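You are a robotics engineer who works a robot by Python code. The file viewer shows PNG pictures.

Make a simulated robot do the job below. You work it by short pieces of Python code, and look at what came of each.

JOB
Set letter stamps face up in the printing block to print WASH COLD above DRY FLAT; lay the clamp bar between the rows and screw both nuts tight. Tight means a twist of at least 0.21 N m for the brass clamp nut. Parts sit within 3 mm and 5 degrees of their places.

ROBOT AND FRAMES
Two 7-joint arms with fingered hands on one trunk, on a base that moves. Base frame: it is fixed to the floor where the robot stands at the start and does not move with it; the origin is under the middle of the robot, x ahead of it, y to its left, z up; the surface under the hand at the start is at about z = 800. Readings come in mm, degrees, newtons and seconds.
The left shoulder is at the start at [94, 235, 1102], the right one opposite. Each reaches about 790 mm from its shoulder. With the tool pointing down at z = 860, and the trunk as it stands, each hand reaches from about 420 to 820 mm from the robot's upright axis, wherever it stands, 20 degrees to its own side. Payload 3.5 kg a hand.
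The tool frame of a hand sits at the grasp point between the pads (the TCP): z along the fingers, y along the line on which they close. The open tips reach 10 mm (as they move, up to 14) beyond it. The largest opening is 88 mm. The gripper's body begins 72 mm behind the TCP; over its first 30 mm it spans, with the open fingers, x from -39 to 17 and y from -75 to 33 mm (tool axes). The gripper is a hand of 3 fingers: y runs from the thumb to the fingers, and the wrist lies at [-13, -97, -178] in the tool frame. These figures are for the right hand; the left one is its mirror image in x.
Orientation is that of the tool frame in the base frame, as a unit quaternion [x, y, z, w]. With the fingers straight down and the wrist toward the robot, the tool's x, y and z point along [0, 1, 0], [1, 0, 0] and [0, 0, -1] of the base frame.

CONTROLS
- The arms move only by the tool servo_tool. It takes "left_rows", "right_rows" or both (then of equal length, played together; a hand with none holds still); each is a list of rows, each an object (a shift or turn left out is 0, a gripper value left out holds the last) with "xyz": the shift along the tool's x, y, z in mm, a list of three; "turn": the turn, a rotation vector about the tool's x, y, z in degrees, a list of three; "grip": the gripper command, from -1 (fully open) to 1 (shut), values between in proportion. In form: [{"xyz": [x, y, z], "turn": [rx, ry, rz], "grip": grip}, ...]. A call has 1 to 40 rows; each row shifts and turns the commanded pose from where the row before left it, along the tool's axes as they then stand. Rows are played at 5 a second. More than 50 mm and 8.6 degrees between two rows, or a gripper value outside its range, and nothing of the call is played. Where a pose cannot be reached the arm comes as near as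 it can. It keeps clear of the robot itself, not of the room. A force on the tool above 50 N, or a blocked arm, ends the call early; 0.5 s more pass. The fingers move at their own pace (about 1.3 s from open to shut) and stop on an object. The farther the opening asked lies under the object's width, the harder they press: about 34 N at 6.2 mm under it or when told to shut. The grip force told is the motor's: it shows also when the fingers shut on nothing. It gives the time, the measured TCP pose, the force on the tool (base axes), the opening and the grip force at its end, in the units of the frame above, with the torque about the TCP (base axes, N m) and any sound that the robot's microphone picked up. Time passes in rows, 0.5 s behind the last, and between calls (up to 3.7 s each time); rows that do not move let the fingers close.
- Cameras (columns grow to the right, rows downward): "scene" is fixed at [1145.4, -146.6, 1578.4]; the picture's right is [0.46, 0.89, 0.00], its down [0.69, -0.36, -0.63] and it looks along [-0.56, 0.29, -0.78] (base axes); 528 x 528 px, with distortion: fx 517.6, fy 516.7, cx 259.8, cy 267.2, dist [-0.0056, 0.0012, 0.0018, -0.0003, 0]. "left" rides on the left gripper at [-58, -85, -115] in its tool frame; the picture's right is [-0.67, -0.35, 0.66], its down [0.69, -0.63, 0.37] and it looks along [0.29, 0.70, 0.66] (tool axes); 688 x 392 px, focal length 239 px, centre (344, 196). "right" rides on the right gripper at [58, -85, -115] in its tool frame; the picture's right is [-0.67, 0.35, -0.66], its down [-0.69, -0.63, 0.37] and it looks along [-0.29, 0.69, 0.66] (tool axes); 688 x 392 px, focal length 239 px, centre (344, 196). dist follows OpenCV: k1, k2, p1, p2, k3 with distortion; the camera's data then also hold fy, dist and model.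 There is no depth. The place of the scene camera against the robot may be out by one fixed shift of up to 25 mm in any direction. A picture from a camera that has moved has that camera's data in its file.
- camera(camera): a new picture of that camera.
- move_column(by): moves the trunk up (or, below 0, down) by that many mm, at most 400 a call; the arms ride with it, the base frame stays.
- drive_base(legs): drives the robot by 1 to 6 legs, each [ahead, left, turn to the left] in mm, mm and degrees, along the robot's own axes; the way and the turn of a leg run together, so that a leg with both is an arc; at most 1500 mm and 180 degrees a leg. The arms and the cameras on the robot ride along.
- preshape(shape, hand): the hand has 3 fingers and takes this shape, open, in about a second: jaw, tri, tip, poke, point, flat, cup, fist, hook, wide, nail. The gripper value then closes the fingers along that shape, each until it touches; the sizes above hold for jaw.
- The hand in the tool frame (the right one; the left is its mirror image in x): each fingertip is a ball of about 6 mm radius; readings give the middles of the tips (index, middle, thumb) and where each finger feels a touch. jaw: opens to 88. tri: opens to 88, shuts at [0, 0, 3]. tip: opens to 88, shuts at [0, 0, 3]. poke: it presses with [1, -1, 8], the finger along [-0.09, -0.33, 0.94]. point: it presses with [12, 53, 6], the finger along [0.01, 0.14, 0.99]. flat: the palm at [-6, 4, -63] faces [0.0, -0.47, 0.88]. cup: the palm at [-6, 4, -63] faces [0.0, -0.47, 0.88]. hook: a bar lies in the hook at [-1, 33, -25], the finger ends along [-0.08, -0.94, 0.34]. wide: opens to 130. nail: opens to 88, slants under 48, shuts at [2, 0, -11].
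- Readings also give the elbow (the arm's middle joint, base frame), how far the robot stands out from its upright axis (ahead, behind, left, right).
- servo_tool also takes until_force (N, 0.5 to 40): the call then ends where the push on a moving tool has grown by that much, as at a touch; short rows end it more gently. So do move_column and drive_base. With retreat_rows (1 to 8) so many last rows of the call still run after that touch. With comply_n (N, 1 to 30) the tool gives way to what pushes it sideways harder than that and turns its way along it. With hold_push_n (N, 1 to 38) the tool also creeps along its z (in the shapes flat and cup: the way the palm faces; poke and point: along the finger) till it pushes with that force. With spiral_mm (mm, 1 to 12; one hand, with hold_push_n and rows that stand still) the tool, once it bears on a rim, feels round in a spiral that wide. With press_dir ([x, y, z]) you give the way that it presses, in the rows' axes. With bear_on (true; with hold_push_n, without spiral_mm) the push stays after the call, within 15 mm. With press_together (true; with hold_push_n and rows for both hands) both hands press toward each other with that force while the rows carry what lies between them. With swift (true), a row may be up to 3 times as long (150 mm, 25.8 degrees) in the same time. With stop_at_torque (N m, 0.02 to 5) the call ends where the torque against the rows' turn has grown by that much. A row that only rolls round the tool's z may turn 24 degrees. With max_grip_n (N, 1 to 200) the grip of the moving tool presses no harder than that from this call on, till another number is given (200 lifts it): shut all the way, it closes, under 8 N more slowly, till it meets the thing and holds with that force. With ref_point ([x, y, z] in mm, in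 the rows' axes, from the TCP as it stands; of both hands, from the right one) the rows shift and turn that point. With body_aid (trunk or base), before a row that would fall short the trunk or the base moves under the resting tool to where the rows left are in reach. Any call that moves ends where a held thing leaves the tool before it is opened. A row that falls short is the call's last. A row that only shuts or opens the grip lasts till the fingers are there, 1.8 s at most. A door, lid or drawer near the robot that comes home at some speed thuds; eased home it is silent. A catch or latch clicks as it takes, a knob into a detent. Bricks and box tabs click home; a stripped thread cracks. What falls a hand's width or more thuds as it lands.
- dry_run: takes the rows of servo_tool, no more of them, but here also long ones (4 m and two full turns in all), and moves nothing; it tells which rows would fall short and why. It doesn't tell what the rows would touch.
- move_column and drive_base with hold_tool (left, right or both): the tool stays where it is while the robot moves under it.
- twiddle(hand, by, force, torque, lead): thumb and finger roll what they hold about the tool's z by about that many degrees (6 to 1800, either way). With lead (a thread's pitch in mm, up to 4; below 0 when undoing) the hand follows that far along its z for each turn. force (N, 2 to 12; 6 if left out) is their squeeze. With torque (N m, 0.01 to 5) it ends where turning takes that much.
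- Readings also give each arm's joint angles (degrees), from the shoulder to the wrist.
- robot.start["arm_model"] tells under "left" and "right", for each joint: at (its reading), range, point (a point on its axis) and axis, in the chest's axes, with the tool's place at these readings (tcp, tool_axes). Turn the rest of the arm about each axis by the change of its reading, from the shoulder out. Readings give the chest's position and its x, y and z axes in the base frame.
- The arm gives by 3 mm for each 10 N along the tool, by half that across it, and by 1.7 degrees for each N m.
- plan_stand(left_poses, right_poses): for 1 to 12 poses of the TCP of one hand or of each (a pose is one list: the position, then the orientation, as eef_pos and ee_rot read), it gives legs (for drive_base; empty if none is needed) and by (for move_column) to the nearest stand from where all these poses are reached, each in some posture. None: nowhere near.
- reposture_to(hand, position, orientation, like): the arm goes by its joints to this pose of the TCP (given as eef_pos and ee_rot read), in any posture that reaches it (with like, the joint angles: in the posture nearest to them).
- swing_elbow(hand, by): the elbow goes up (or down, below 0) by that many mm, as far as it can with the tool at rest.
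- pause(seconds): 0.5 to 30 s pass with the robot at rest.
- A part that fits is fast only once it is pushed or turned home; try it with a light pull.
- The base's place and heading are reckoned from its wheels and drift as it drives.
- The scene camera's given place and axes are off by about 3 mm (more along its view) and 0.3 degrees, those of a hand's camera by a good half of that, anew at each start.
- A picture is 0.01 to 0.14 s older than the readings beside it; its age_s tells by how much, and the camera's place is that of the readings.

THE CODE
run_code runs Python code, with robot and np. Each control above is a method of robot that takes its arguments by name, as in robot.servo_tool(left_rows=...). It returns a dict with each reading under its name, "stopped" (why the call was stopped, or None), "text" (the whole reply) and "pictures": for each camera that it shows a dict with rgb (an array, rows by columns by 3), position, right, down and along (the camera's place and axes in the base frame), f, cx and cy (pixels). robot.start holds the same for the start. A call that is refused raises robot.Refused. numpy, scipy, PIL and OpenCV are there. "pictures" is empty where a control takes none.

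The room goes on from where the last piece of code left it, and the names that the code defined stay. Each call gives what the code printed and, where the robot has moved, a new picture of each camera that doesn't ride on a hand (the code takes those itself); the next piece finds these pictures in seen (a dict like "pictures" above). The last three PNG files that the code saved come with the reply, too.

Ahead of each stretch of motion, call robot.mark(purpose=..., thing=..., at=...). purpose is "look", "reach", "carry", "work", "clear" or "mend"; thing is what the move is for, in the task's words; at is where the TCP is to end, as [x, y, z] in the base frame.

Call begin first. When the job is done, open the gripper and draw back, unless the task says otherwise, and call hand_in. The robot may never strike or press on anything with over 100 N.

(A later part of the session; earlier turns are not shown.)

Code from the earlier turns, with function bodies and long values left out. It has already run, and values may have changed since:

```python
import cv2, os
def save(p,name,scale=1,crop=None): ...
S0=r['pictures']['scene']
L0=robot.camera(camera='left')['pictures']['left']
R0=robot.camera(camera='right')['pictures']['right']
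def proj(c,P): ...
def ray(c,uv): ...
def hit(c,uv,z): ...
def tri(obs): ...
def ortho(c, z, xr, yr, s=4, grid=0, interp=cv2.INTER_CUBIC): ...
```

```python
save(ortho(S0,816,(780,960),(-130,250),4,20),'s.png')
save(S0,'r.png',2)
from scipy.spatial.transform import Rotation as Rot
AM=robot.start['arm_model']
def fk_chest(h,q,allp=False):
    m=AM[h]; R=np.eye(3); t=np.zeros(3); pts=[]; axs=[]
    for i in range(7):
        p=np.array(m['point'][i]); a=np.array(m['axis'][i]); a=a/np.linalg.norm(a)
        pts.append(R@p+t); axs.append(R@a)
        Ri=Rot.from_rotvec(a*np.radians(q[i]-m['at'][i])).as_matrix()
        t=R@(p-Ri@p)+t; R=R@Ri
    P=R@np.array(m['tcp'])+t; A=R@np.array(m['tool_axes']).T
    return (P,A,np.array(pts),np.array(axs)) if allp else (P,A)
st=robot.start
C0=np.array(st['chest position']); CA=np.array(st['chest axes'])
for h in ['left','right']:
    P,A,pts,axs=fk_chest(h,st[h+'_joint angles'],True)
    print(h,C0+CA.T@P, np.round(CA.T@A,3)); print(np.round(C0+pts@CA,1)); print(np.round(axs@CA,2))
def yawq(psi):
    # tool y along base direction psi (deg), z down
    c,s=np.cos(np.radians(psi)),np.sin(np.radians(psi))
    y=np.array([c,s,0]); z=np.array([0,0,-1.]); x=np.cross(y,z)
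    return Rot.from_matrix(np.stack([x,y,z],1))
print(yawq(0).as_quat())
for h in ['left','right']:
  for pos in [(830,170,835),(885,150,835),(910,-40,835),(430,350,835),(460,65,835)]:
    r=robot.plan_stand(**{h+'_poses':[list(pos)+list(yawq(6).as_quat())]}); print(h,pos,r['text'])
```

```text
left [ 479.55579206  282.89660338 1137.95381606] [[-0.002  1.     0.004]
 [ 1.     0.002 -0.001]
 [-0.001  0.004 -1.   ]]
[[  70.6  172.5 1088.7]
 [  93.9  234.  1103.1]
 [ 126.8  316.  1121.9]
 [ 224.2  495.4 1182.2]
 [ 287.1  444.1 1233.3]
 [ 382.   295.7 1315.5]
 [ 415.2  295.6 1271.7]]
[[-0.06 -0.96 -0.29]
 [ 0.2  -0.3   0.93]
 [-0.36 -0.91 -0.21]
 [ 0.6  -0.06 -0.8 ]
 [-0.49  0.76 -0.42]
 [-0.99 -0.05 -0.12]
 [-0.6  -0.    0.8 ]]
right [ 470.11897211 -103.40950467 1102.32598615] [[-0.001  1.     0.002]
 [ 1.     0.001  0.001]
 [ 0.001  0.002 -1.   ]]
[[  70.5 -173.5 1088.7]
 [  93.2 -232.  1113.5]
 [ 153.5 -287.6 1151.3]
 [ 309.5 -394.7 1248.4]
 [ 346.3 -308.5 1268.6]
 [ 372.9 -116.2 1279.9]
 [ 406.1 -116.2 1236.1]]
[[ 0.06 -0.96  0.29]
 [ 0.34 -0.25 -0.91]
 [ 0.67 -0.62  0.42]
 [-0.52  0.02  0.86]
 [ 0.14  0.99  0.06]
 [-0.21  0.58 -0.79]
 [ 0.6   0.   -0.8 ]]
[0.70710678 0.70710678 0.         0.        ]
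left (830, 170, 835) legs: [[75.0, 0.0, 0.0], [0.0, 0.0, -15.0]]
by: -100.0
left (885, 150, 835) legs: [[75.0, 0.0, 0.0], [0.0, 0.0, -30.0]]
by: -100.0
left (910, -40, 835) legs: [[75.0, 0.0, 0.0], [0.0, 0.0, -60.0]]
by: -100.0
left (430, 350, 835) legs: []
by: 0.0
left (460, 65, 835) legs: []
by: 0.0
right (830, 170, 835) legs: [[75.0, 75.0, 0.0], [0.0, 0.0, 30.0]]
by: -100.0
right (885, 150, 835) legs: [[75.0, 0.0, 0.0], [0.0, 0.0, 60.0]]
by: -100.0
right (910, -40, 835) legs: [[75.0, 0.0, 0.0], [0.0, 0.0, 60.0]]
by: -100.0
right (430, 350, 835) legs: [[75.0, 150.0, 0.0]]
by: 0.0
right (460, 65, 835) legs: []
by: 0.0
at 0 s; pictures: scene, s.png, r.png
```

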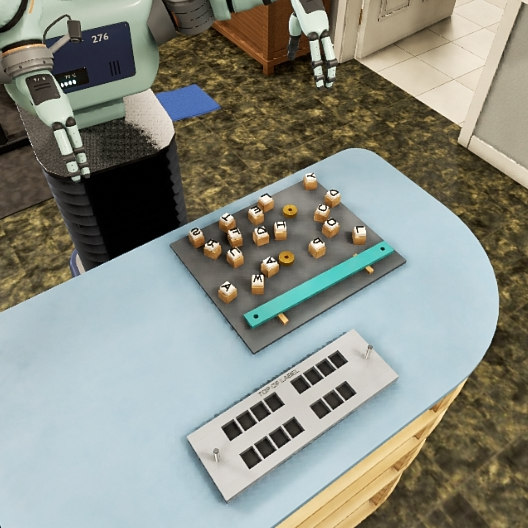

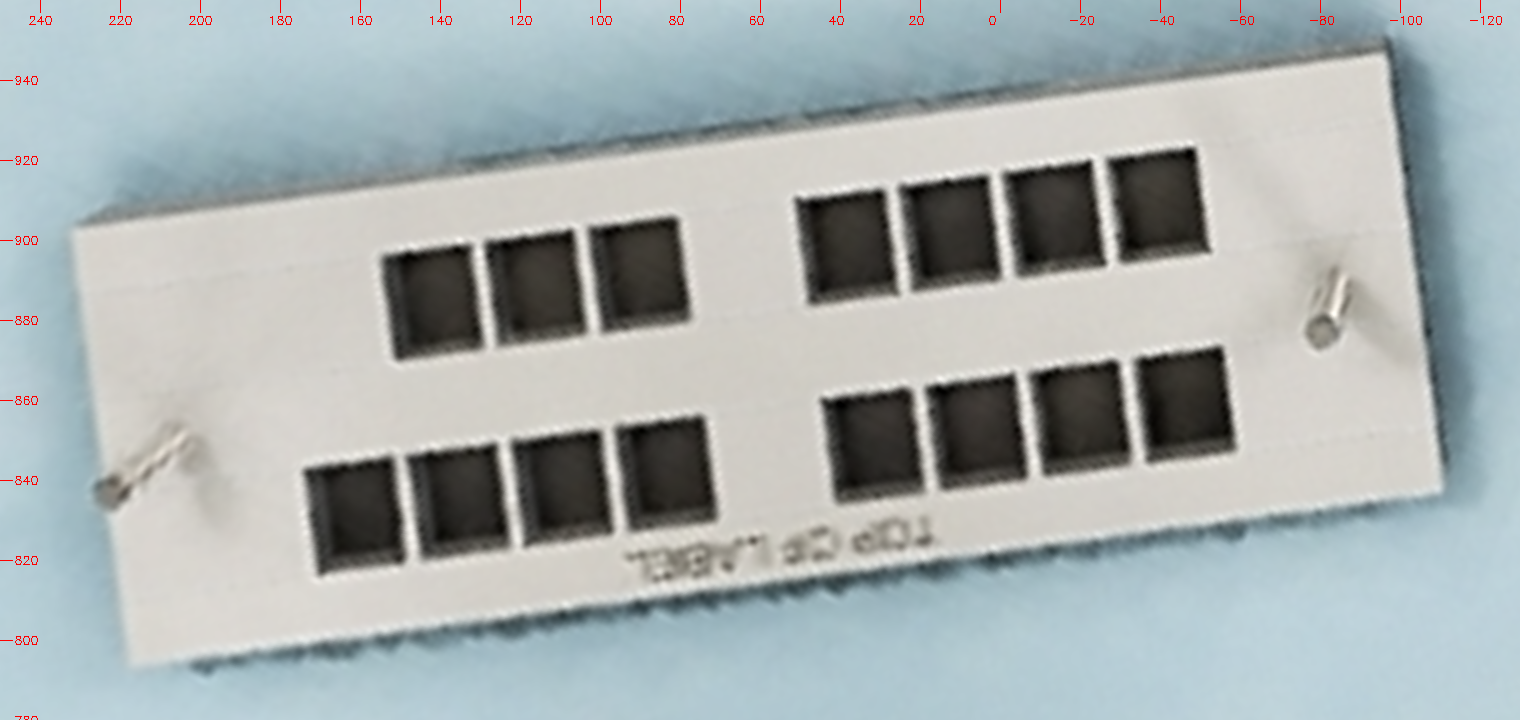

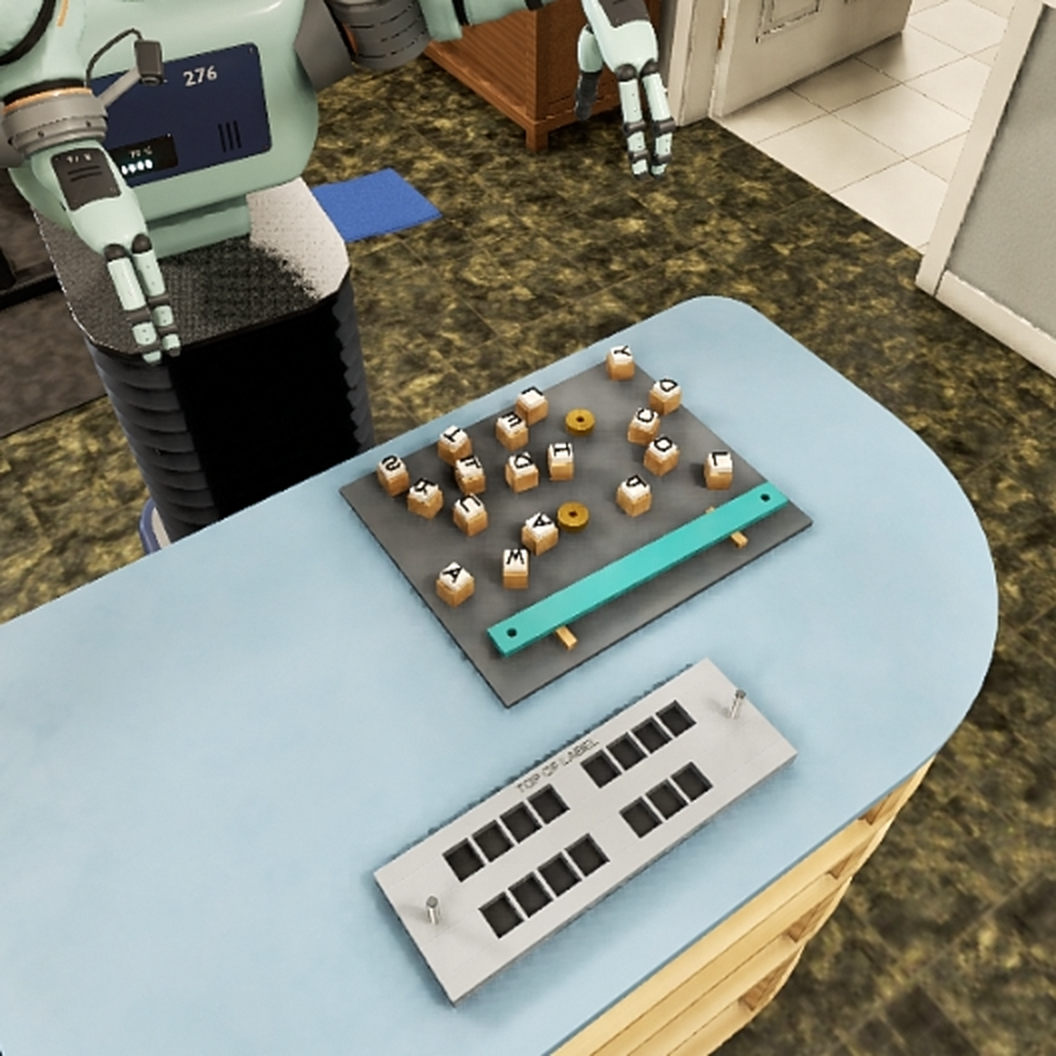

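```python
def pose(p,psi): return [float(v) for v in p]+[float(v) for v in yawq(psi).as_quat()]
for x in [780,820,860,900,940,980,1020]:
    r=robot.plan_stand(left_poses=[pose((x,200,835),7)],right_poses=[pose((x,-150,835),7)]); print(x,r['text'].replace('\n',' '))
for x in [780,820,860,900,940,980,1020]:
    r=robot.plan_stand(left_poses=[pose((x,120,835),7)],right_poses=[pose((x,0,835),7)]); print(x,r['text'].replace('\n',' '))
# table edge
for c,uvs in [(S0,[(0,312),(100,268),(170,237),(330,157)]),(R0,[(0,253),(150,322),(300,382)]),(L0,[(688,277),(545,390)])]:
    print(np.round(hit(c,np.array(uvs,float),800)))
```

```text
780 legs: [[75.0, 0.0, 0.0]] by: -100.0
820 legs: [[150.0, -150.0, 0.0]] by: -100.0
860 legs: [[150.0, -150.0, 0.0]] by: -100.0
900 legs: [[150.0, -150.0, 0.0]] by: -100.0
940 legs: None by: None
980 legs: None by: None
1020 legs: [[1200.0, 375.0, 0.0], [0.0, 0.0, 15.0]] by: 0.0
780 legs: [[150.0, -150.0, 0.0], [0.0, 0.0, 15.0]] by: -100.0
820 legs: [[150.0, -150.0, 0.0], [0.0, 0.0, 15.0]] by: -100.0
860 legs: [[150.0, -150.0, 0.0], [0.0, 0.0, 15.0]] by: -100.0
900 legs: None by: None
940 legs: None by: None
980 legs: None by: None
1020 legs: None by: None
[[ 463. -322.  800.]
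 [ 447. -132.  800.]
 [ 433.   18.  800.]
 [ 368.  442.  800.]]
[[ 399.   82.  800.]
 [ 413.  -75.  800.]
 [ 444. -315.  800.]]
[[394. 108. 800.]
 [366. 307. 800.]]
at 0 s; pictures: scene
```

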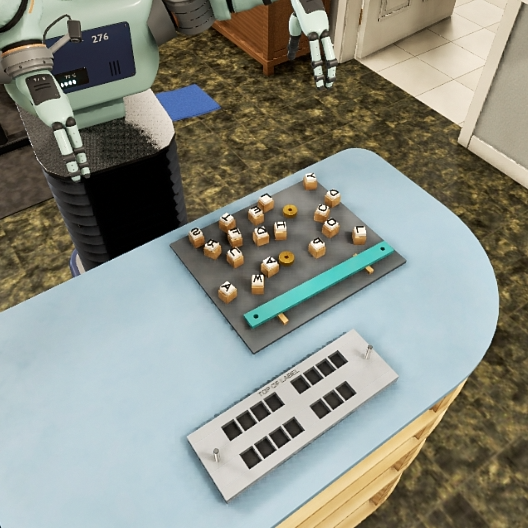

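```python
ST=dict(robot.start)
def upd(r):
    for k,v in r.items():
        if k not in('pictures',): ST[k]=v
    return r
def cur(h): return np.array(ST[h+'_eef_pos'],float),Rot.from_quat(ST[h+'_ee_rot'])
def rows_between(P0,R0_,poses):
    rows=[]; P,R=np.array(P0,float),R0_
    for ps in poses:
        P1,R1=np.array(ps[0],float),ps[1]
        row={'xyz':[float(v) for v in R.inv().apply(P1-P)],'turn':[float(v) for v in np.degrees((R.inv()*R1).as_rotvec())]}
        if len(ps)>2 and ps[2] is not None: row['grip']=float(ps[2])
        rows.append(row); P,R=P1,R1
    return rows
def dry(h,poses):
    P,R=cur(h)
    return robot.dry_run(**{h+'_rows':rows_between(P,R,poses)})
for x in [740,760,780,800,820,850]:
    r=dry('left',[((x,230,835),yawq(0))]); print(x,r['text'])
print(r.keys())
for x in [700,720,740,760,780]:
    r=dry('left',[((x,0,835),yawq(0))]); print(x,r['text'])
```

```text
740 every row is in reach
left fingertips at the last pose, as now bent (base frame): [[789.0, 225.0, 835.0], [790.0, 239.0, 834.0], [690.0, 230.0, 835.0]]
760 every row is in reach
left fingertips at the last pose, as now bent (base frame): [[809.0, 224.0, 835.0], [810.0, 238.0, 834.0], [710.0, 229.0, 835.0]]
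780 left hand would fall short: row 1 (row 1: the arm is stretched; short by 6.0 mm and 0.0 degrees; the last pose is in reach with the trunk moved by -100.0 mm; with body_aid the robot looks for a place from which the rows are in reach)
left fingertips at the last pose, as now bent (base frame): [[829.0, 224.0, 835.0], [830.0, 238.0, 834.0], [730.0, 230.0, 835.0]]
800 left hand would fall short: row 1 (row 1: the arm is stretched; short by 31.0 mm and 0.0 degrees; the last pose is in reach with the trunk moved by -150.0 mm; with body_aid the robot looks for a place from which the rows are in reach)
left fingertips at the last pose, as now bent (base frame): [[849.0, 225.0, 835.0], [850.0, 239.0, 834.0], [750.0, 230.0, 836.0]]
820 left hand would fall short: row 1 (row 1: the arm is stretched; short by 54.0 mm and 0.0 degrees; the last pose is in reach with the trunk moved by -100.0 mm; with body_aid the robot looks for a place from which the rows are in reach)
left fingertips at the last pose, as now bent (base frame): [[869.0, 224.0, 835.0], [870.0, 238.0, 834.0], [770.0, 229.0, 836.0]]
850 left hand would fall short: row 1 (row 1: the arm is stretched; short by 90.0 mm and 0.0 degrees; the last pose is in reach with the trunk moved by -150.0 mm; with body_aid the robot looks for a place from which the rows are in reach)
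left fingertips at the last pose, as now bent (base frame): [[899.0, 224.0, 835.0], [900.0, 238.0, 834.0], [800.0, 229.0, 836.0]]
dict_keys(['stopped', 'text', 'left hand would fall short', 'left fingertips at the last pose, as now bent (base frame)', 'pictures'])
700 every row is in reach
left fingertips at the last pose, as now bent (base frame): [[748.0, -6.0, 834.0], [749.0, 8.0, 833.0], [649.0, 0.0, 835.0]]
720 every row is in reach
left fingertips at the last pose, as now bent (base frame): [[768.0, -5.0, 834.0], [769.0, 9.0, 833.0], [669.0, 0.0, 835.0]]
740 left hand would fall short: row 1 (row 1: the arm is stretched; short by 10.0 mm and 0.0 degrees; the last pose is in reach with the trunk moved by -100.0 mm; with body_aid the robot looks for a place from which the rows are in reach)
left fingertips at the last pose, as now bent (base frame): [[788.0, -5.0, 834.0], [789.0, 9.0, 833.0], [689.0, 0.0, 835.0]]
760 left hand would fall short: row 1 (row 1: the arm is stretched; short by 33.0 mm and 0.0 degrees; the last pose is in reach with the trunk moved by -150.0 mm; with body_aid the robot looks for a place from which the rows are in reach)
left fingertips at the last pose, as now bent (base frame): [[808.0, -6.0, 834.0], [809.0, 8.0, 833.0], [709.0, -1.0, 835.0]]
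780 left hand would fall short: row 1 (row 1: the arm is stretched; short by 56.0 mm and 0.0 degrees; the last pose is in reach with the trunk moved by -100.0 mm; with body_aid the robot looks for a place from which the rows are in reach)
left fingertips at the last pose, as now bent (base frame): [[828.0, -6.0, 834.0], [829.0, 8.0, 833.0], [729.0, 0.0, 835.0]]
at 0 s; pictures: scene
```

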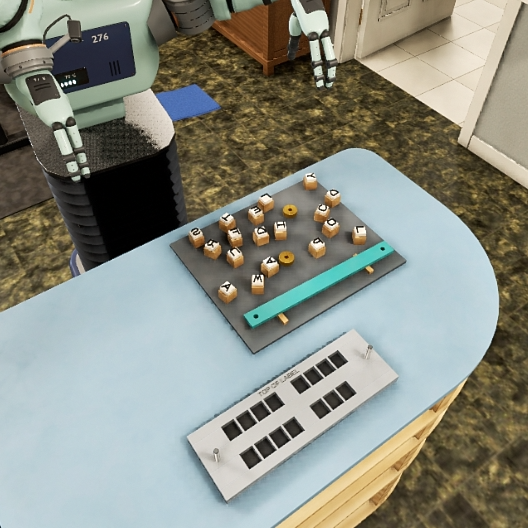

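```python
for x in [830,840,860,870,880,900,920]:
    r=dry('left',[((x,230,835),yawq(0))]); print(x,r['text'].split('\n')[0])
for x in [790,800,810,820,830,840,860]:
    r=dry('left',[((x,0,835),yawq(0))]); print(x,r['text'].split('\n')[0])
for x in [760,780,800,820,840,860,880,900,920,940]:
    r=robot.plan_stand(left_poses=[pose((x,230,835),0)],right_poses=[pose((x,-230,835),0)]); print(x,r['text'].replace('\n',' '))
```

```text
830 left hand would fall short: row 1 (row 1: the arm is stretched; short by 67.0 mm and 0.0 degrees; the last pose is in reach with the trunk moved by -100.0 mm; with body_aid the robot looks for a place from which the rows are in reach)
840 left hand would fall short: row 1 (row 1: the arm is stretched; short by 78.0 mm and 0.0 degrees; the last pose is in reach with the trunk moved by -150.0 mm; with body_aid the robot looks for a place from which the rows are in reach)
860 left hand would fall short: row 1 (row 1: the arm is stretched; short by 101.0 mm and 0.0 degrees; no clear posture reaches the last pose from here; it does with the base 100.0 mm ahead and 0.0 to the left and the trunk moved by -150.0; with body_aid the robot looks for a place from which the rows are in reach)
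870 left hand would fall short: row 1 (row 1: the arm is stretched; short by 112.0 mm and 0.0 degrees; no clear posture reaches the last pose from here; it does with the base 100.0 mm ahead and 0.0 to the left and the trunk moved by -150.0; with body_aid the robot looks for a place from which the rows are in reach)
880 left hand would fall short: row 1 (row 1: the arm is stretched; short by 124.0 mm and 0.0 degrees; no clear posture reaches the last pose from here; it does with the base 100.0 mm ahead and 0.0 to the left and the trunk moved by -150.0; with body_aid the robot looks for a place from which the rows are in reach)
900 left hand would fall short: row 1 (row 1: the arm is stretched; short by 146.0 mm and 0.0 degrees; no clear posture reaches the last pose from here; it does with the base 100.0 mm ahead and 0.0 to the left and the trunk moved by -150.0; with body_aid the robot looks for a place from which the rows are in reach)
920 left hand would fall short: row 1 (row 1: the arm is stretched; short by 167.0 mm and 0.0 degrees; no clear posture reaches the last pose from here; it does with the base 200.0 mm ahead and 0.0 to the left; with body_aid the robot looks for a place from which the rows are in reach)
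790 left hand would fall short: row 1 (row 1: the arm is stretched; short by 67.0 mm and 0.0 degrees; the last pose is in reach with the trunk moved by -100.0 mm; with body_aid the robot looks for a place from which the rows are in reach)
800 left hand would fall short: row 1 (row 1: the arm is stretched; short by 79.0 mm and 0.0 degrees; the last pose is in reach with the trunk moved by -150.0 mm; with body_aid the robot looks for a place from which the rows are in reach)
810 left hand would fall short: row 1 (row 1: the arm is stretched; short by 89.0 mm and 0.0 degrees; the last pose is in reach with the trunk moved by -150.0 mm; with body_aid the robot looks for a place from which the rows are in reach)
820 left hand would fall short: row 1 (row 1: the arm is stretched; short by 99.0 mm and 0.0 degrees; no clear posture reaches the last pose from here; it does with the base 100.0 mm ahead and 0.0 to the left and the trunk moved by -150.0; with body_aid the robot looks for a place from which the rows are in reach)
830 left hand would fall short: row 1 (row 1: the arm is stretched; short by 110.0 mm and 0.0 degrees; no clear posture reaches the last pose from here; it does with the base 100.0 mm ahead and 0.0 to the left and the trunk moved by -150.0; with body_aid the robot looks for a place from which the rows are in reach)
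840 left hand would fall short: row 1 (row 1: the arm is stretched; short by 121.0 mm and 0.0 degrees; no clear posture reaches the last pose from here; it does with the base 100.0 mm ahead and 0.0 to the left and the trunk moved by -150.0; with body_aid the robot looks for a place from which the rows are in reach)
860 left hand would fall short: row 1 (row 1: the arm is stretched; short by 143.0 mm and 0.0 degrees; no clear posture reaches the last pose from here; it does with the base 100.0 mm ahead and 0.0 to the left and the trunk moved by -150.0; with body_aid the robot looks for a place from which the rows are in reach)
760 legs: [[75.0, 0.0, 0.0]] by: -100.0
780 legs: [[75.0, 0.0, 0.0]] by: -100.0
800 legs: [[150.0, -150.0, 0.0]] by: -100.0
820 legs: [[150.0, -150.0, 0.0]] by: -100.0
840 legs: [[150.0, -150.0, 0.0]] by: -100.0
860 legs: [[150.0, -150.0, 0.0]] by: -100.0
880 legs: [[150.0, -150.0, 0.0]] by: -100.0
900 legs: [[150.0, -150.0, 0.0]] by: -100.0
920 legs: [[150.0, -150.0, 0.0]] by: -100.0
940 legs: None by: None
at 0 s; pictures: scene
```

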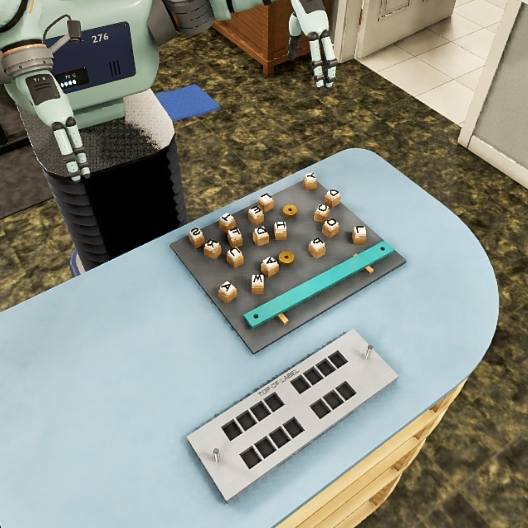

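```python
from scipy.optimize import least_squares
from scipy.special import erf
import time
def camadj(c,d):
    # d: 3 shift (base axes), 3 rot (deg, base axes)
    c2=dict(c); R=Rot.from_rotvec(np.radians(d[3:6]))
    c2['position']=np.asarray(c['position'])+np.asarray(d[:3])
    M=np.stack([c['right'],c['down'],c['along']],1); U,_,Vt=np.linalg.svd(M); M=R.as_matrix()@U@Vt
    c2['right'],c2['down'],c2['along']=M[:,0],M[:,1],M[:,2]
    return c2
def cover(poly,px,sig):
    # soft coverage of convex polygon (n,2) at pixel coords px (m,2)
    e=np.roll(poly,-1,0)-poly; area=np.sum(poly[:,0]*np.roll(poly[:,1],-1)-poly[:,1]*np.roll(poly[:,0],-1))
    n=np.stack([-e[:,1],e[:,0]],1)*np.sign(area); n/=np.linalg.norm(n,axis=1,keepdims=True)+1e-9
    d=px@n.T-np.sum(poly*n,1)
    c=0.5*(1+erf(d/(sig*1.41421)))
    if len(poly)==4: return np.clip(c[:,0]+c[:,2]-1,0,1)*np.clip(c[:,1]+c[:,3]-1,0,1)
    return c.min(1)
def T2(pose,pts):
    x,y,z,a=pose[:4]; c,s=np.cos(np.radians(a)),np.sin(np.radians(a)); p=np.asarray(pts,float)
    return np.stack([x+c*p[...,0]-s*p[...,1],y+s*p[...,0]+c*p[...,1],z+p[...,2]],-1)
SLOT={}
for i,ch in enumerate('WASH COLD'):
    if ch!=' ': SLOT['t%d'%i]=(-1,4-i,ch)
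for i,ch in enumerate('DRY FLAT'):
    if ch!=' ': SLOT['b%d'%i]=(1,3.5-i,ch)
def rect(a,b,la,lb,z=0): return np.array([[a-la/2,b-lb/2,z],[a+la/2,b-lb/2,z],[a+la/2,b+lb/2,z],[a-la/2,b+lb/2,z]])
def bil(im,uv):
    uv=np.asarray(uv,np.float32); sh=uv.shape[:-1]; u=uv.reshape(-1,2); n=len(u); W=1000; pad=(-n)%W
    u=np.concatenate([u,np.zeros((pad,2),np.float32)]).reshape(-1,W,2)
    o=cv2.remap(im,u[...,0].copy(),u[...,1].copy(),cv2.INTER_CUBIC,borderMode=cv2.BORDER_REPLICATE)
    return o.reshape((-1,)+im.shape[2:])[:n].reshape(sh+im.shape[2:])
def gray(c): return c['rgb'].astype(np.float32).mean(2)
def find_edge(im,uv,nrm,rng=2.5,sign=0):
    t=np.arange(-rng-.5,rng+.51,0.125); prof=bil(im,uv[:,None,:]+t[None,:,None]*nrm[:,None,:])
    g=prof[:,8:]-prof[:,:-8]; tt=t[4:-4]
    if g.ndim==3: g=np.linalg.norm(g,axis=2)
    elif sign: g=g*sign
    else: g=np.abs(g)
    k=g.argmax(1); m=g.max(1); w=np.clip(g-0.6*m[:,None],0,None)*(np.abs(tt[None]-tt[k][:,None])<1.3)
    off=(w*tt).sum(1)/(w.sum(1)+1e-9); ok=(k>0)&(k<len(tt)-1)
    return off,m,ok
def rect_samples(r,n=5,m=0.2):
    P=[];D=[];O=[]
    cen=r.mean(0)
    for i in range(4):
        a,b=r[i],r[(i+1)%4]
        for t in np.linspace(m,1-m,n):
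            p=a+(b-a)*t; P.append(p); D.append((b-a)/np.linalg.norm(b-a)); o=(a+b)/2-cen; O.append(o/np.linalg.norm(o))
    return np.array(P),np.array(D),np.array(O)
def img_normals(c,P,D,O):
    uv=proj(c,P); t=proj(c,P+D*0.5)-uv; n=np.stack([-t[:,1],t[:,0]],1); n/=np.linalg.norm(n,axis=1,keepdims=True)
    s=np.sign(np.sum(n*(proj(c,P+O*0.5)-uv),1)); return uv,n*s[:,None]
def block_pts(dim,keys=None,n=5):
    row,pit,la,lb=dim; L=[rect_samples(rect(SLOT[k][0]*row,SLOT[k][1]*pit,la,lb),n) for k in (keys or SLOT)]
    return [np.concatenate([l[i] for l in L]) for i in range(3)]
def fit_block1(c,pose,dim,free,iters=4,keys=None,rng=2.5):
    p=np.array(list(pose)+list(dim),float); g=gray(c)
    for it in range(iters):
        P,D,O=block_pts(p[4:],keys); z=[0,0,0,p[3]]
        uv,n=img_normals(c,T2(p,P),T2(z,D),T2(z,O)); off,m,ok=find_edge(g,uv,n,rng if it<2 else 1.5,1); ok&=m>20
        tgt=uv+off[:,None]*n
        def f(x):
            q=p.copy(); q[free]=x; return np.sum((proj(c,T2(q,block_pts(q[4:],keys)[0]))-tgt)*n,1)[ok]
        s=least_squares(f,p[free],loss='soft_l1',f_scale=0.2); p[free]=s.x
    return p,np.std(s.fun),ok.sum()
for nm,c,p0 in [('S',S0,(869,61,816,7.3)),('L',L0,(866,71,816,7.3)),('R',R0,(866,73,816,7.3))]:
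    print(nm,[np.round(v,2) for v in fit_block1(c,p0,(25,26,26.5,22.5),[0,1,3,4,5,6,7])])
print({k:np.round(v,2) for k,v in zip('abc',(0,0,0))} and '')
```

```text
S [array([869.82,  60.8 , 816.  ,   7.59,  25.15,  26.14,  26.56,  22.64]), np.float64(0.07), np.int64(208)]
L [array([865.95,  69.02, 816.  ,   7.82,  25.44,  26.41,  24.41,  21.09]), np.float64(0.15), np.int64(211)]
R [array([866.41,  71.22, 816.  ,   7.68,  25.34,  26.28,  25.  ,  21.87]), np.float64(0.14), np.int64(216)]
at 0 s; pictures: none, as the robot has not moved
```

```python
STP={'Y':(425.5,353,75),'D1':(494,369,98),'C':(522,323,40),'O':(565,318,10),'L1':(607,357,-120),'P':(596,266,-83),'L2':(440,235,-84),'E':(464,200,95),'H':(525,224,70),'D2':(521,183,88),'T':(457,138,-68),'F':(500,135,178),'S':(465,68,3),'R':(508,83,215),'U':(547,113,6),'A1':(598,163,-82),'W':(624,123,-28),'A2':(616,65,110)}
def vview(c,P,half=30,n=240,up=(0,0,1)):
    # virtual upright view centred on P from the camera's place
    P=np.asarray(P,float); a=P-c['position']; dist=np.linalg.norm(a); a=a/dist
    r=np.cross(a,up); r/=np.linalg.norm(r); d=np.cross(a,r)
    v={'position':np.asarray(c['position']),'right':r,'down':d,'along':a,'f':n/2/half*dist,'cx':n/2-.5,'cy':n/2-.5}
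    U,V=np.meshgrid(np.arange(n),np.arange(n)); D=ray(v,np.stack([U,V],-1)); uv=proj(c,c['position']+D*100).astype(np.float32)
    v['rgb']=cv2.remap(c['rgb'],uv[...,0],uv[...,1],cv2.INTER_CUBIC); return v
def mosaic(ims,w):
    ims=list(ims)
    while len(ims)%w: ims.append(np.zeros_like(ims[0]))
    return np.concatenate([np.concatenate(ims[i:i+w],1) for i in range(0,len(ims),w)],0)
S0a=camadj(S0,[-5,12,8,0,0,0])
ims=[]
for c in (S0a,L0,R0):
    for k in ['S','R','F','W','L1']: ims.append(vview(c,(*STP[k][:2],825))['rgb'])
    ims.append(vview(c,(591,200,815))['rgb'])
save(mosaic(ims,6),'s.png')
save(ortho(L0,840,(585,630),(335,380),12),'l.png'); save(ortho(S0a,840,(585,630),(335,380),12),'r.png')
```

```text
at 0 s; pictures: s.png, l.png, r.png
```

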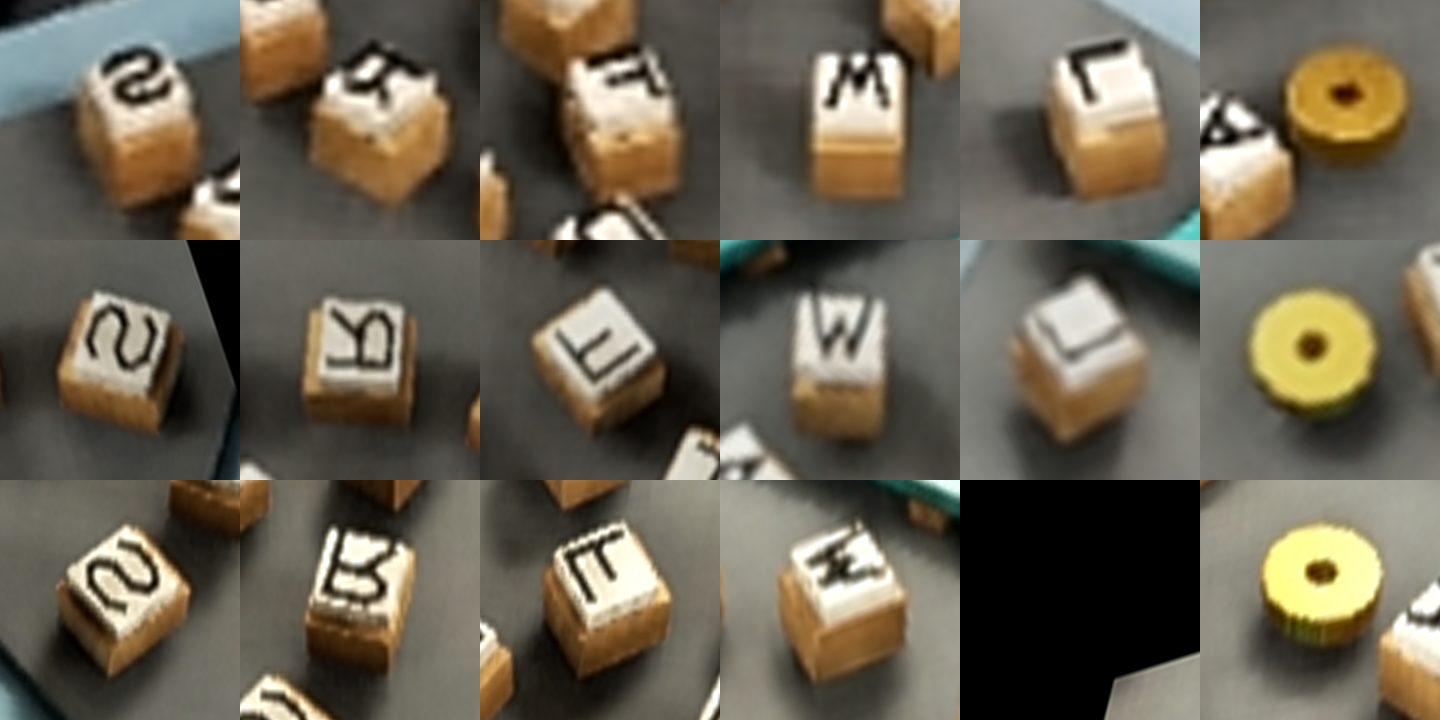

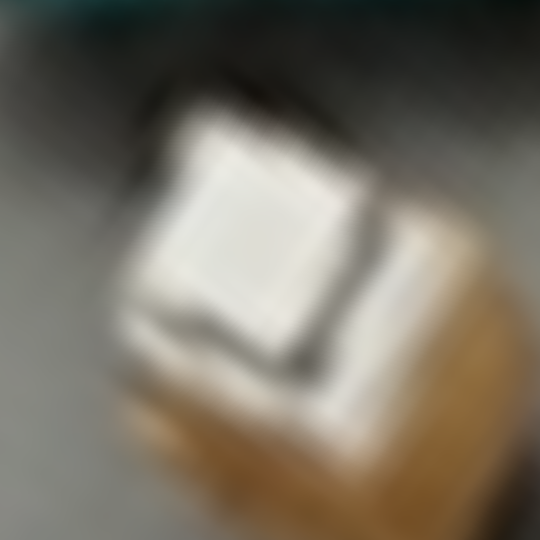

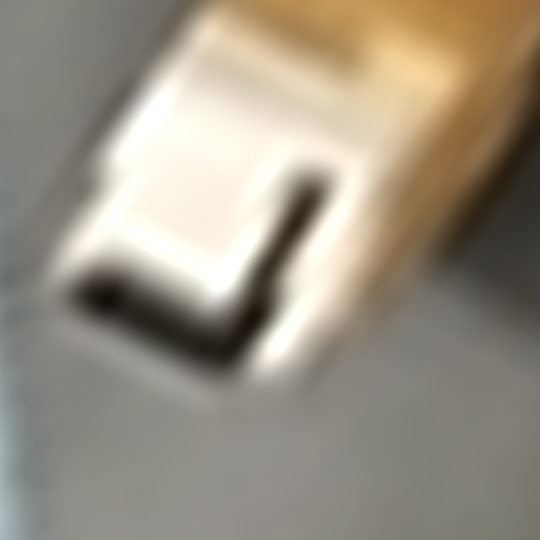

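```python
from scipy.spatial import ConvexHull
def box_faces(la,lb,z0,z1):
    b=rect(0,0,la,lb,z0); t=rect(0,0,la,lb,z1); F=[]
    for i in range(4):
        j=(i+1)%4; f=np.array([b[i],b[j],t[j],t[i]]); n=np.cross(f[1]-f[0],f[3]-f[0]); F.append((f,n/np.linalg.norm(n)))
    F.append((t,np.array([0,0,1.]))); return F
def pose_RT(p):
    # x,y,z,yaw[,rx,ry]
    R=Rot.from_euler('z',p[3],degrees=True)
    if len(p)>4: R=R*Rot.from_rotvec(np.radians([p[4],p[5],0]))
    return R.as_matrix(),np.array(p[:3],float)
def hull(uv): return uv[ConvexHull(uv).vertices]
def hull_sd(poly,px):
    e=np.roll(poly,-1,0)-poly; area=np.sum(poly[:,0]*np.roll(poly[:,1],-1)-poly[:,1]*np.roll(poly[:,0],-1))
    n=np.stack([-e[:,1],e[:,0]],1)*np.sign(area); n/=np.linalg.norm(n,axis=1,keepdims=True)+1e-9
    return (px@n.T-np.sum(poly*n,1)).min(1)
def soft(sd,sig): return 0.5*(1+erf(sd/(sig*1.41421)))
def box_layers(c,R,t,la,lb,z0,z1,px,sig):
    F=box_faces(la,lb,z0,z1); cov=[]
    for f,n in F:
        fw=f@R.T+t
        if (R@n)@(c['position']-fw[0])>0.3: cov.append(cover(proj(c,fw),px,sig))
        else: cov.append(np.zeros(len(px)))
    cov=np.array(cov)
    V=np.concatenate([rect(0,0,la,lb,z0),rect(0,0,la,lb,z1)])@R.T+t
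    a=soft(hull_sd(hull(proj(c,V)),px),sig)
    cov=(cov+1e-9)/(cov.sum(0)+5e-9)*a
    return cov,a
def stamp_verts(p,G):
    R,t=pose_RT(p); return np.concatenate([rect(0,0,G[0],G[1],0),rect(0,0,G[0],G[1],G[2]),rect(0,0,G[3],G[4],G[2]+G[5]+1.5)])@R.T+t
def stamp_prep(c,p,G,others=(),pad=2.5,mask=None):
    uv=proj(c,stamp_verts(p,G)); H,W=c['rgb'].shape[:2]
    if ((stamp_verts(p,G)-c['position'])@c['along']).min()<20: return None
    lo=np.maximum(np.floor(uv.min(0)-pad-1),0).astype(int); hi=np.minimum(np.ceil(uv.max(0)+pad+1),[W-1,H-1]).astype(int)
    if (hi-lo).min()<4: return None
    U,V=np.meshgrid(np.arange(lo[0],hi[0]+1),np.arange(lo[1],hi[1]+1)); px=np.stack([U.ravel(),V.ravel()],1).astype(float)
    keep=hull_sd(hull(uv),px)>-pad
    for o in others:
        if np.linalg.norm(np.array(o[:2])-p[:2])<90: keep&=hull_sd(hull(proj(c,stamp_verts(o,G))),px)<-1.5
    if mask is not None: keep&=~mask[px[:,1].astype(int),px[:,0].astype(int)]
    px=px[keep]
    if len(px)<60: return None
    R,t=pose_RT(p); gv=np.concatenate([rect(0,0,18,15,G[2]+G[5]),rect(0,0,18,15,G[2]+G[5]+2)])@R.T+t
    gm=hull_sd(hull(proj(c,gv)),px)>-1.0
    I=c['rgb'][px[:,1].astype(int),px[:,0].astype(int)].astype(float)
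    return dict(px=px,gm=gm,ch=I[:,0]-I[:,2],lum=I.mean(1))
def stamp_res(c,p,G,pr,sig=0.6,wl=0.35,show=False):
    R,t=pose_RT(p); px=pr['px']
    c1,a1=box_layers(c,R,t,G[0],G[1],0,G[2],px,sig); c2,a2=box_layers(c,R,t,G[3],G[4],G[2],G[2]+G[5],px,sig)
    bg=(1-a1)*(1-a2); q=(px-px.mean(0))/px.std(0)
    A=np.concatenate([c1*(1-a2),c2,[bg,bg*q[:,0],bg*q[:,1]]]).T
    out=[]
    for y,w,pri in ((pr['ch'],np.where(pr['gm'],0.5,1.),np.array([90]*5+[12]*5+[3,0,0.])),(pr['lum'],np.where(pr['gm'],0,wl),np.array([120]*5+[200]*5+[110,0,0.]))):
        Aw=A*w[:,None]; lam=0.3*w.max()**2
        x=np.linalg.solve(Aw.T@Aw+lam*np.eye(13),Aw.T@(y*w)+lam*pri); out.append((A@x-y)*w)
    return np.concatenate(out)
G=np.array([25,21.5,26,19.5,19.5,7.]); ZM=804
def fit_stamp(cams,p,G,others=(),free=(0,1,3),rounds=((1.6,4),(0.9,3),(0.6,2.5)),masks=None):
    p=np.array(p,float); free=list(free)
    for sig,pad in rounds:
        prs=[(c,stamp_prep(c,p,G,others,pad,None if masks is None else masks[i])) for i,c in enumerate(cams)]; prs=[a for a in prs if a[1] is not None]
        if not prs: return None,None
        def f(x):
            q=p.copy(); q[free]+=x; return np.concatenate([stamp_res(c,q,G,pr,sig) for c,pr in prs])
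        s=least_squares(lambda x:f(x-1),np.ones(len(free)),diff_step=2e-2,loss='soft_l1',f_scale=10,max_nfev=15); p[free]+=s.x-1
    return p,np.sqrt(np.mean(s.fun**2))
SP={k:np.array([v[0],v[1],ZM,v[2]],float) for k,v in STP.items()}; SP['L1'][3]=-25
t=time.time(); FIT={}
for k in SP:
    oth=[SP[j] for j in SP if j!=k]
    FIT[k]=[fit_stamp([c],SP[k],G,oth) for c in (L0,R0,S0a)]
    print(k,*[(np.round(f[0][[0,1,3]],1),round(f[1],1)) if f[0] is not None else None for f in FIT[k]])
print(time.time()-t)
```

```text
Y (array([426.1, 354.4,  70.8]), np.float64(6.2)) None (array([423.9, 361.2,  74.5]), np.float64(8.6))
D1 (array([492.9, 369.5, 104.3]), np.float64(6.1)) None (array([491.5, 376.7,  98.4]), np.float64(9.1))
C (array([523.5, 324.3,  39.3]), np.float64(4.9)) None (array([521.7, 331. ,  32.4]), np.float64(6.0))
O (array([559.7, 315.5,   7. ]), np.float64(7.0)) None (array([563.1, 325.6,  12.7]), np.float64(8.0))
L1 (array([609.7, 358.3, -22.6]), np.float64(7.0)) None (array([606.8, 366.2, -23.6]), np.float64(7.2))
P (array([598.4, 266.1, -81.8]), np.float64(5.2)) (array([601.3, 268.8, -81. ]), np.float64(10.6)) (array([597.6, 273.4, -87.4]), np.float64(7.5))
L2 (array([440.8, 235.2, -80.8]), np.float64(7.1)) None (array([438. , 243.4, -77.6]), np.float64(8.5))
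E (array([463.3, 200.3,  97.3]), np.float64(8.9)) None (array([462.5, 207.6,  98.3]), np.float64(7.9))
H (array([525.4, 224. ,  66.9]), np.float64(5.3)) (array([527.7, 227.7,  62.4]), np.float64(11.0)) (array([524. , 229.9,  71. ]), np.float64(7.3))
D2 (array([521.2, 182.6,  89.1]), np.float64(5.2)) (array([523.7, 185.9,  87.1]), np.float64(6.8)) (array([519. , 189.7,  89.9]), np.float64(7.2))
T (array([456.9, 138.1, -68.4]), np.float64(6.9)) (array([458.2, 140.7, -68.6]), np.float64(8.4)) (array([457. , 143.9, -70.5]), np.float64(8.1))
F (array([501.8, 134.2, 175.7]), np.float64(5.7)) (array([503.2, 137.1, 176.7]), np.float64(8.1)) (array([498.2, 141.3, 175.9]), np.float64(7.7))
S (array([465.7,  66.4,   4.7]), np.float64(7.6)) (array([467.4,  69.7,   5.4]), np.float64(7.0)) (array([461.6,  73.3,   6.8]), np.float64(8.2))
R (array([508. ,  82.6, 215. ]), np.float64(8.2)) (array([508.5,  83.9, 211.3]), np.float64(8.6)) (array([504.8,  89.1, 209.8]), np.float64(7.1))
U (array([548.1, 112.4,   9.7]), np.float64(4.8)) (array([550.3, 115.6,   9.5]), np.float64(7.2)) (array([544.3, 119.4,  11.3]), np.float64(6.1))
A1 (array([599.1, 161.5, -75.5]), np.float64(5.2)) (array([601.2, 164.3, -80.8]), np.float64(8.1)) (array([596.3, 168.8, -77.1]), np.float64(10.1))
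W (array([627. , 121.5, -29. ]), np.float64(5.9)) (array([627.4, 124.3, -25.9]), np.float64(8.3)) (array([622.3, 129.4, -31.3]), np.float64(5.9))
A2 (array([617.2,  63.5, 107.9]), np.float64(7.0)) (array([617.9,  66.9, 104.7]), np.float64(7.5)) (array([613.7,  71.5, 108. ]), np.float64(6.0))
23.309858322143555
at 0 s; pictures: none, as the robot has not moved
```

```python
for k in SP: SP[k]=FIT[k][0][0].copy()
S0a=camadj(S0,[-2,5,8,0,0,0])
keys=['D2','F','S','R','U','A1','W','A2','P','H','T','E','L2','C']
def gn(fun_blocks,x0,steps,iters=6,prior=None,fs=10,verbose=False):
    # fun_blocks: list of (fn(x)->res, idx list); robust Gauss-Newton
    x=np.array(x0,float); n=len(x)
    for it in range(iters):
        H=np.zeros((n,n)); g=np.zeros(n); cost=0; cnt=0
        for fn,idx in fun_blocks:
            r=fn(x); w=1/np.sqrt(1+(r/fs)**2); J=np.zeros((len(r),len(idx)))
            for a,i in enumerate(idx):
                y=x.copy(); y[i]+=steps[i]; J[:,a]=(fn(y)-r)/steps[i]
            H[np.ix_(idx,idx)]+=J.T@(J*w[:,None]); g[idx]+=J.T@(r*w); cost+=np.sum(r*r); cnt+=len(r)
        if prior is not None: H+=np.diag(prior[1]); g+=prior[1]*(x-prior[0])
        dx=-np.linalg.solve(H+1e-6*np.eye(n),g); x+=dx
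        if verbose: print(it,round(np.sqrt(cost/cnt),3),round(np.abs(dx).max(),3))
    return x
x=np.concatenate([G,[806.],np.zeros(3),*[SP[k][[0,1,3]] for k in keys]])
for rnd in range(2):
    blocks=[]
    for i,k in enumerate(keys):
        j=10+3*i
        for ci,c in enumerate((L0,R0,S0a)):
            cc=camadj(c,list(x[7:10])+[0,0,0]) if ci==2 else c
            p=np.array([x[j],x[j+1],x[6],x[j+2]])
            pr=stamp_prep(cc,p,x[:6],[SP[o] for o in SP if o!=k],3)
            if pr is None: continue
            def fn(x,j=j,c=c,ci=ci,pr=pr):
                cc=camadj(c,list(x[7:10])+[0,0,0]) if ci==2 else c
                return stamp_res(cc,np.array([x[j],x[j+1],x[6],x[j+2]]),x[:6],pr,[0.9,0.6][rnd])
            blocks.append((fn,list(range(7))+([7,8,9] if ci==2 else [])+[j,j+1,j+2]))
    x=gn(blocks,x,np.full(len(x),0.05),5,verbose=True)
    print(np.round(x[:10],2))
G=x[:6].copy(); ZM=x[6]; S0a=camadj(S0a,list(x[7:10])+[0,0,0]); print(S0a['position']-S0['position'])
for i,k in enumerate(keys): print(k,np.round(x[10+3*i:13+3*i],1))
```

```text
0 8.973 1.929
1 7.899 1.852
2 7.24 1.543
3 6.907 1.049
4 6.77 0.435
[ 25.26  21.8   20.46  19.89  20.78   7.53 811.07  -6.61   3.27  -1.89]
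0 7.319 0.234
1 7.292 0.194
2 7.282 0.235
3 7.278 0.154
4 7.277 0.143
[ 25.51  21.81  20.07  19.95  20.91   7.11 811.38  -6.07   3.18  -0.93]
[-8.06818175  8.17771666  7.07168128]
D2 [521.6 182.5  87.3]
F [501.7 135.1 175.5]
S [465.5  68.1   5.7]
R [507.9  83.2 211.2]
U [547.1 113.3  10.3]
A1 [598.4 161.4 -78.4]
W [624.4 122.6 -28.3]
A2 [615.1  65.7 107.9]
P [599.1 265.5 -83.1]
H [525.5 224.4  67.2]
T [457.1 138.7 -67.3]
E [463.6 200.7  97.1]
L2 [440.5 235.4 -80.3]
C [522.2 323.3  39.3]
at 0 s; pictures: none, as the robot has not moved
```

```python
for i,k in enumerate(keys): SP[k]=np.array([x[10+3*i],x[11+3*i],ZM,x[12+3*i]])
for k in ['Y','D1','O','L1']:
    SP[k][2]=ZM; SP[k]=fit_stamp([L0,S0a],SP[k],G,[SP[j] for j in SP if j!=k])[0]; print(k,np.round(SP[k],1))
def hit_y(c,uv,y):
    d=ray(c,uv); p=c['position']; return p+d*(y-p[1])/d[1]
print('chest',hit_y(S0a,(97,55),0),hit_y(S0a,(100,100),0),'col',hit_y(S0a,(125,165),0),'base',[np.round(hit(S0a,(71,262),z)) for z in (150,250,350)])
for z in (818,820,822,824):
    print(z,[np.round(fit_block1(c,(866,70,z,7.6),(25,26,26.5,22.5),[0,1,3,4,5,6,7])[0][[0,1,3,5]],2) for c in (L0,R0,S0a)])
def torob(stand,p,psi):
    # target seen from a candidate stand, expressed at the present stand
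    bx,by,bh=stand; R=Rot.from_euler('z',-bh,degrees=True); q=R.apply([p[0]-bx,p[1]-by,p[2]])+[2,-1.5,0]
    return q,psi-bh
def ypath(pts,psi0):
    out=[]; pp=None
    for p,psi in pts:
        n=max(1,int(np.ceil(abs(psi-psi0)/80)))
        for i in range(1,n+1):
            q=np.array(p,float) if pp is None else pp+(np.array(p)-pp)*i/n
            out.append((q,yawq(psi0+(psi-psi0)*i/n)))
        psi0=psi; pp=np.array(p,float)
    return out
t=time.time()
r=dry('left',ypath([torob((100,50,-15),(*SP['Y'][:2],880),-108),torob((100,50,-15),(*SP['Y'][:2],830),-108),torob((100,50,-15),(886,112,870),7.6)],0)); print(r['text'],time.time()-t)
```

```text
Y [425.8 352.6 811.4  72.4]
D1 [492.5 368.1 811.4 103.9]
O [565.7 317.9 811.4   8.6]
L1 [608.2 357.5 811.4 -23.5]
chest [ 267.52929053    0.         1128.58366749] [161.32298985   0.         979.52751342] col [262.90913075   0.         884.2625818 ] base [array([-227., -196.,  150.]), array([-132., -192.,  250.]), array([ -37., -188.,  350.])]
818 [array([863.8 ,  69.73,   7.82,  26.29]), array([864.03,  70.64,   7.68,  26.15]), array([975.4 ,  85.67,   7.57,  26.27])]
820 [array([861.65,  70.46,   7.82,  26.17]), array([861.64,  70.06,   7.68,  26.02]), array([762.4 ,  54.22,   5.19,  23.95])]
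822 [array([859.5 ,  71.18,   7.82,  26.05]), array([859.25,  69.49,   7.68,  25.89]), array([620.18, 726.21,   7.65, 377.9 ])]
824 [array([857.34,  71.9 ,   7.82,  25.92]), array([856.85,  68.91,   7.68,  25.76]), array([862.1 ,  68.73,   7.59,  26.11])]
every row is in reach
left fingertips at the last pose, as now bent (base frame): [[792.0, 276.0, 870.0], [787.0, 289.0, 869.0], [699.0, 242.0, 870.0]] 0.6263828277587891
at 0 s; pictures: scene
```

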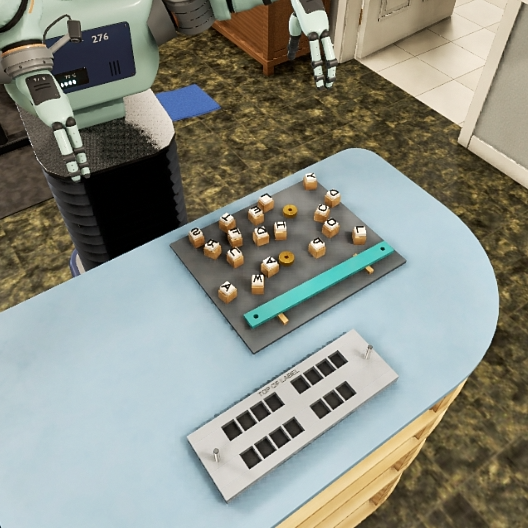

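```python
BLK=np.array([861,70.3,821,7.7]); DIM=[25,26,26.5,22.5]
def slot_xy(k,B=None):
    B=BLK if B is None else B
    return T2(B,[SLOT[k][0]*DIM[0],SLOT[k][1]*DIM[1],0])[:2]
def wrap(a): return (a+180)%360-180
def test(h,stand,k,sl,psi=None):
    if psi is None: psi=wrap(SP[k][3]+180)
    a=SP[k][:2]; b=slot_xy(sl)
    pts=[((*b,880),7.7),((*a,880),psi),((*a,830),psi),((*a,880),psi),((*b,880),7.7),((*b,835),7.7)]
    pts=[torob(stand,p,s) for p,s in pts]
    r=dry(h,ypath(pts,0)); t=r['text'].split('\n')[0]
    return 'ok' if t.startswith('every') else t.replace(h+' hand would fall short: ','')[:110]
LJ=[('Y','b2',None),('D1','b0',None),('D2','t8',None),('C','t5',None),('A2','t1',None),('O','t6',8.6),('H','t3',-113),('L1','t7',-203.5),('S','t2',5.7),('R','b1',None),('F','b4',None)]
RJ=[('T','b7',None),('A1','b6',None),('L2','b5',None),('W','t0',None),('L1','t7',None),('R','b1',None),('F','b4',None),('S','t2',5.7),('H','t3',67),('D2','t8',None),('O','t6',8.6)]
t=time.time()
for stand in [(105,0,-15),(100,60,-20)]:
    print('left',stand)
    for k,sl,psi in LJ: print('  ',k,test('left',stand,k,sl,psi))
for stand in [(100,60,35),(110,0,30)]:
    print('right',stand)
    for k,sl,psi in RJ: print('  ',k,test('right',stand,k,sl,psi))
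print(time.time()-t)
```

```text
left (105, 0, -15)
   Y ok
   D1 ok
   D2 ok
   C ok
   A2 ok
   O ok
   H ok
   L1 row 4, 5, 6, 7 (row 4: joint 5 at its end (1 is at the shoulder); short by 138.0 mm and 67.0 degrees; another 
   S row 2, 3, 4, 5 (row 2: joint 4, 6 at its end (1 is at the shoulder); short by 80.0 mm and 0.0 degrees; another
   R row 2, 3, 4, 5 (row 2: joint 7 at its end (1 is at the shoulder); short by 75.0 mm and 5.0 degrees; another po
   F row 2, 3, 4, 5 (row 2: joint 4 at its end (1 is at the shoulder); short by 70.0 mm and 3.0 degrees; another po
left (100, 60, -20)
   Y ok
   D1 ok
   D2 ok
   C ok
   A2 ok
   O row 5, 6 (row 5: joint 1, 2 at its end (1 is at the shoulder); short by 172.0 mm and 0.0 degrees; another post
   H ok
   L1 row 4, 5, 6, 7 (row 4: joint 5 at its end (1 is at the shoulder); short by 122.0 mm and 59.0 degrees; another 
   S row 2, 3, 4, 5 (row 2: joint 4, 7 at its end (1 is at the shoulder); short by 64.0 mm and 0.0 degrees; another
   R row 2, 3, 4, 5 (row 2: joint 3, 7 at its end (1 is at the shoulder); short by 70.0 mm and 5.0 degrees; another
   F row 2, 3, 4, 5 (row 2: joint 4, 6 at its end (1 is at the shoulder); short by 60.0 mm and 2.0 degrees; another
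right (100, 60, 35)
   T row 3, 6 (row 3: joint 3, 7 at its end (1 is at the shoulder); short by 120.0 mm and 27.0 degrees; another pos
   A1 row 3, 4, 5, 6 (row 3: joint 7 at its end (1 is at the shoulder); short by 146.0 mm and 41.0 degrees; another 
   L2 ok
   W row 2, 3, 4, 5, 6, 7 (row 2: joint 7 at its end (1 is at the shoulder); short by 28.0 mm and 20.0 degrees; ano
   L1 row 2, 3, 4, 5, 6, 7 (row 2: joint 7 at its end (1 is at the shoulder); short by 86.0 mm and 30.0 degrees; ano
   R row 2, 3, 4, 5 (row 2: joint 4, 5 at its end (1 is at the shoulder); short by 82.0 mm and 5.0 degrees; another
   F ok
   S row 2, 3, 4, 5 (row 2: joint 4, 5 at its end (1 is at the shoulder); short by 127.0 mm and 0.0 degrees; anothe
   H ok
   D2 ok
   O ok
right (110, 0, 30)
   T ok
   A1 row 3, 4, 5, 6 (row 3: joint 7 at its end (1 is at the shoulder); short by 111.0 mm and 31.0 degrees; another 
   L2 ok
   W row 2, 3, 4, 5, 6, 7 (row 2: joint 7 at its end (1 is at the shoulder); short by 25.0 mm and 17.0 degrees; ano
   L1 row 2, 3, 4, 5, 6, 7 (row 2: joint 7 at its end (1 is at the shoulder); short by 71.0 mm and 24.0 degrees; ano
   R row 2, 3, 4 (row 2: joint 4, 5 at its end (1 is at the shoulder); short by 23.0 mm and 1.0 degrees; another po
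   F ok
   S row 2, 3, 4 (row 2: joint 4 at its end (1 is at the shoulder); short by 43.0 mm and 0.0 degrees; another postu
   H ok
   D2 ok
   O ok
27.240235090255737
at 0 s; pictures: scene
```

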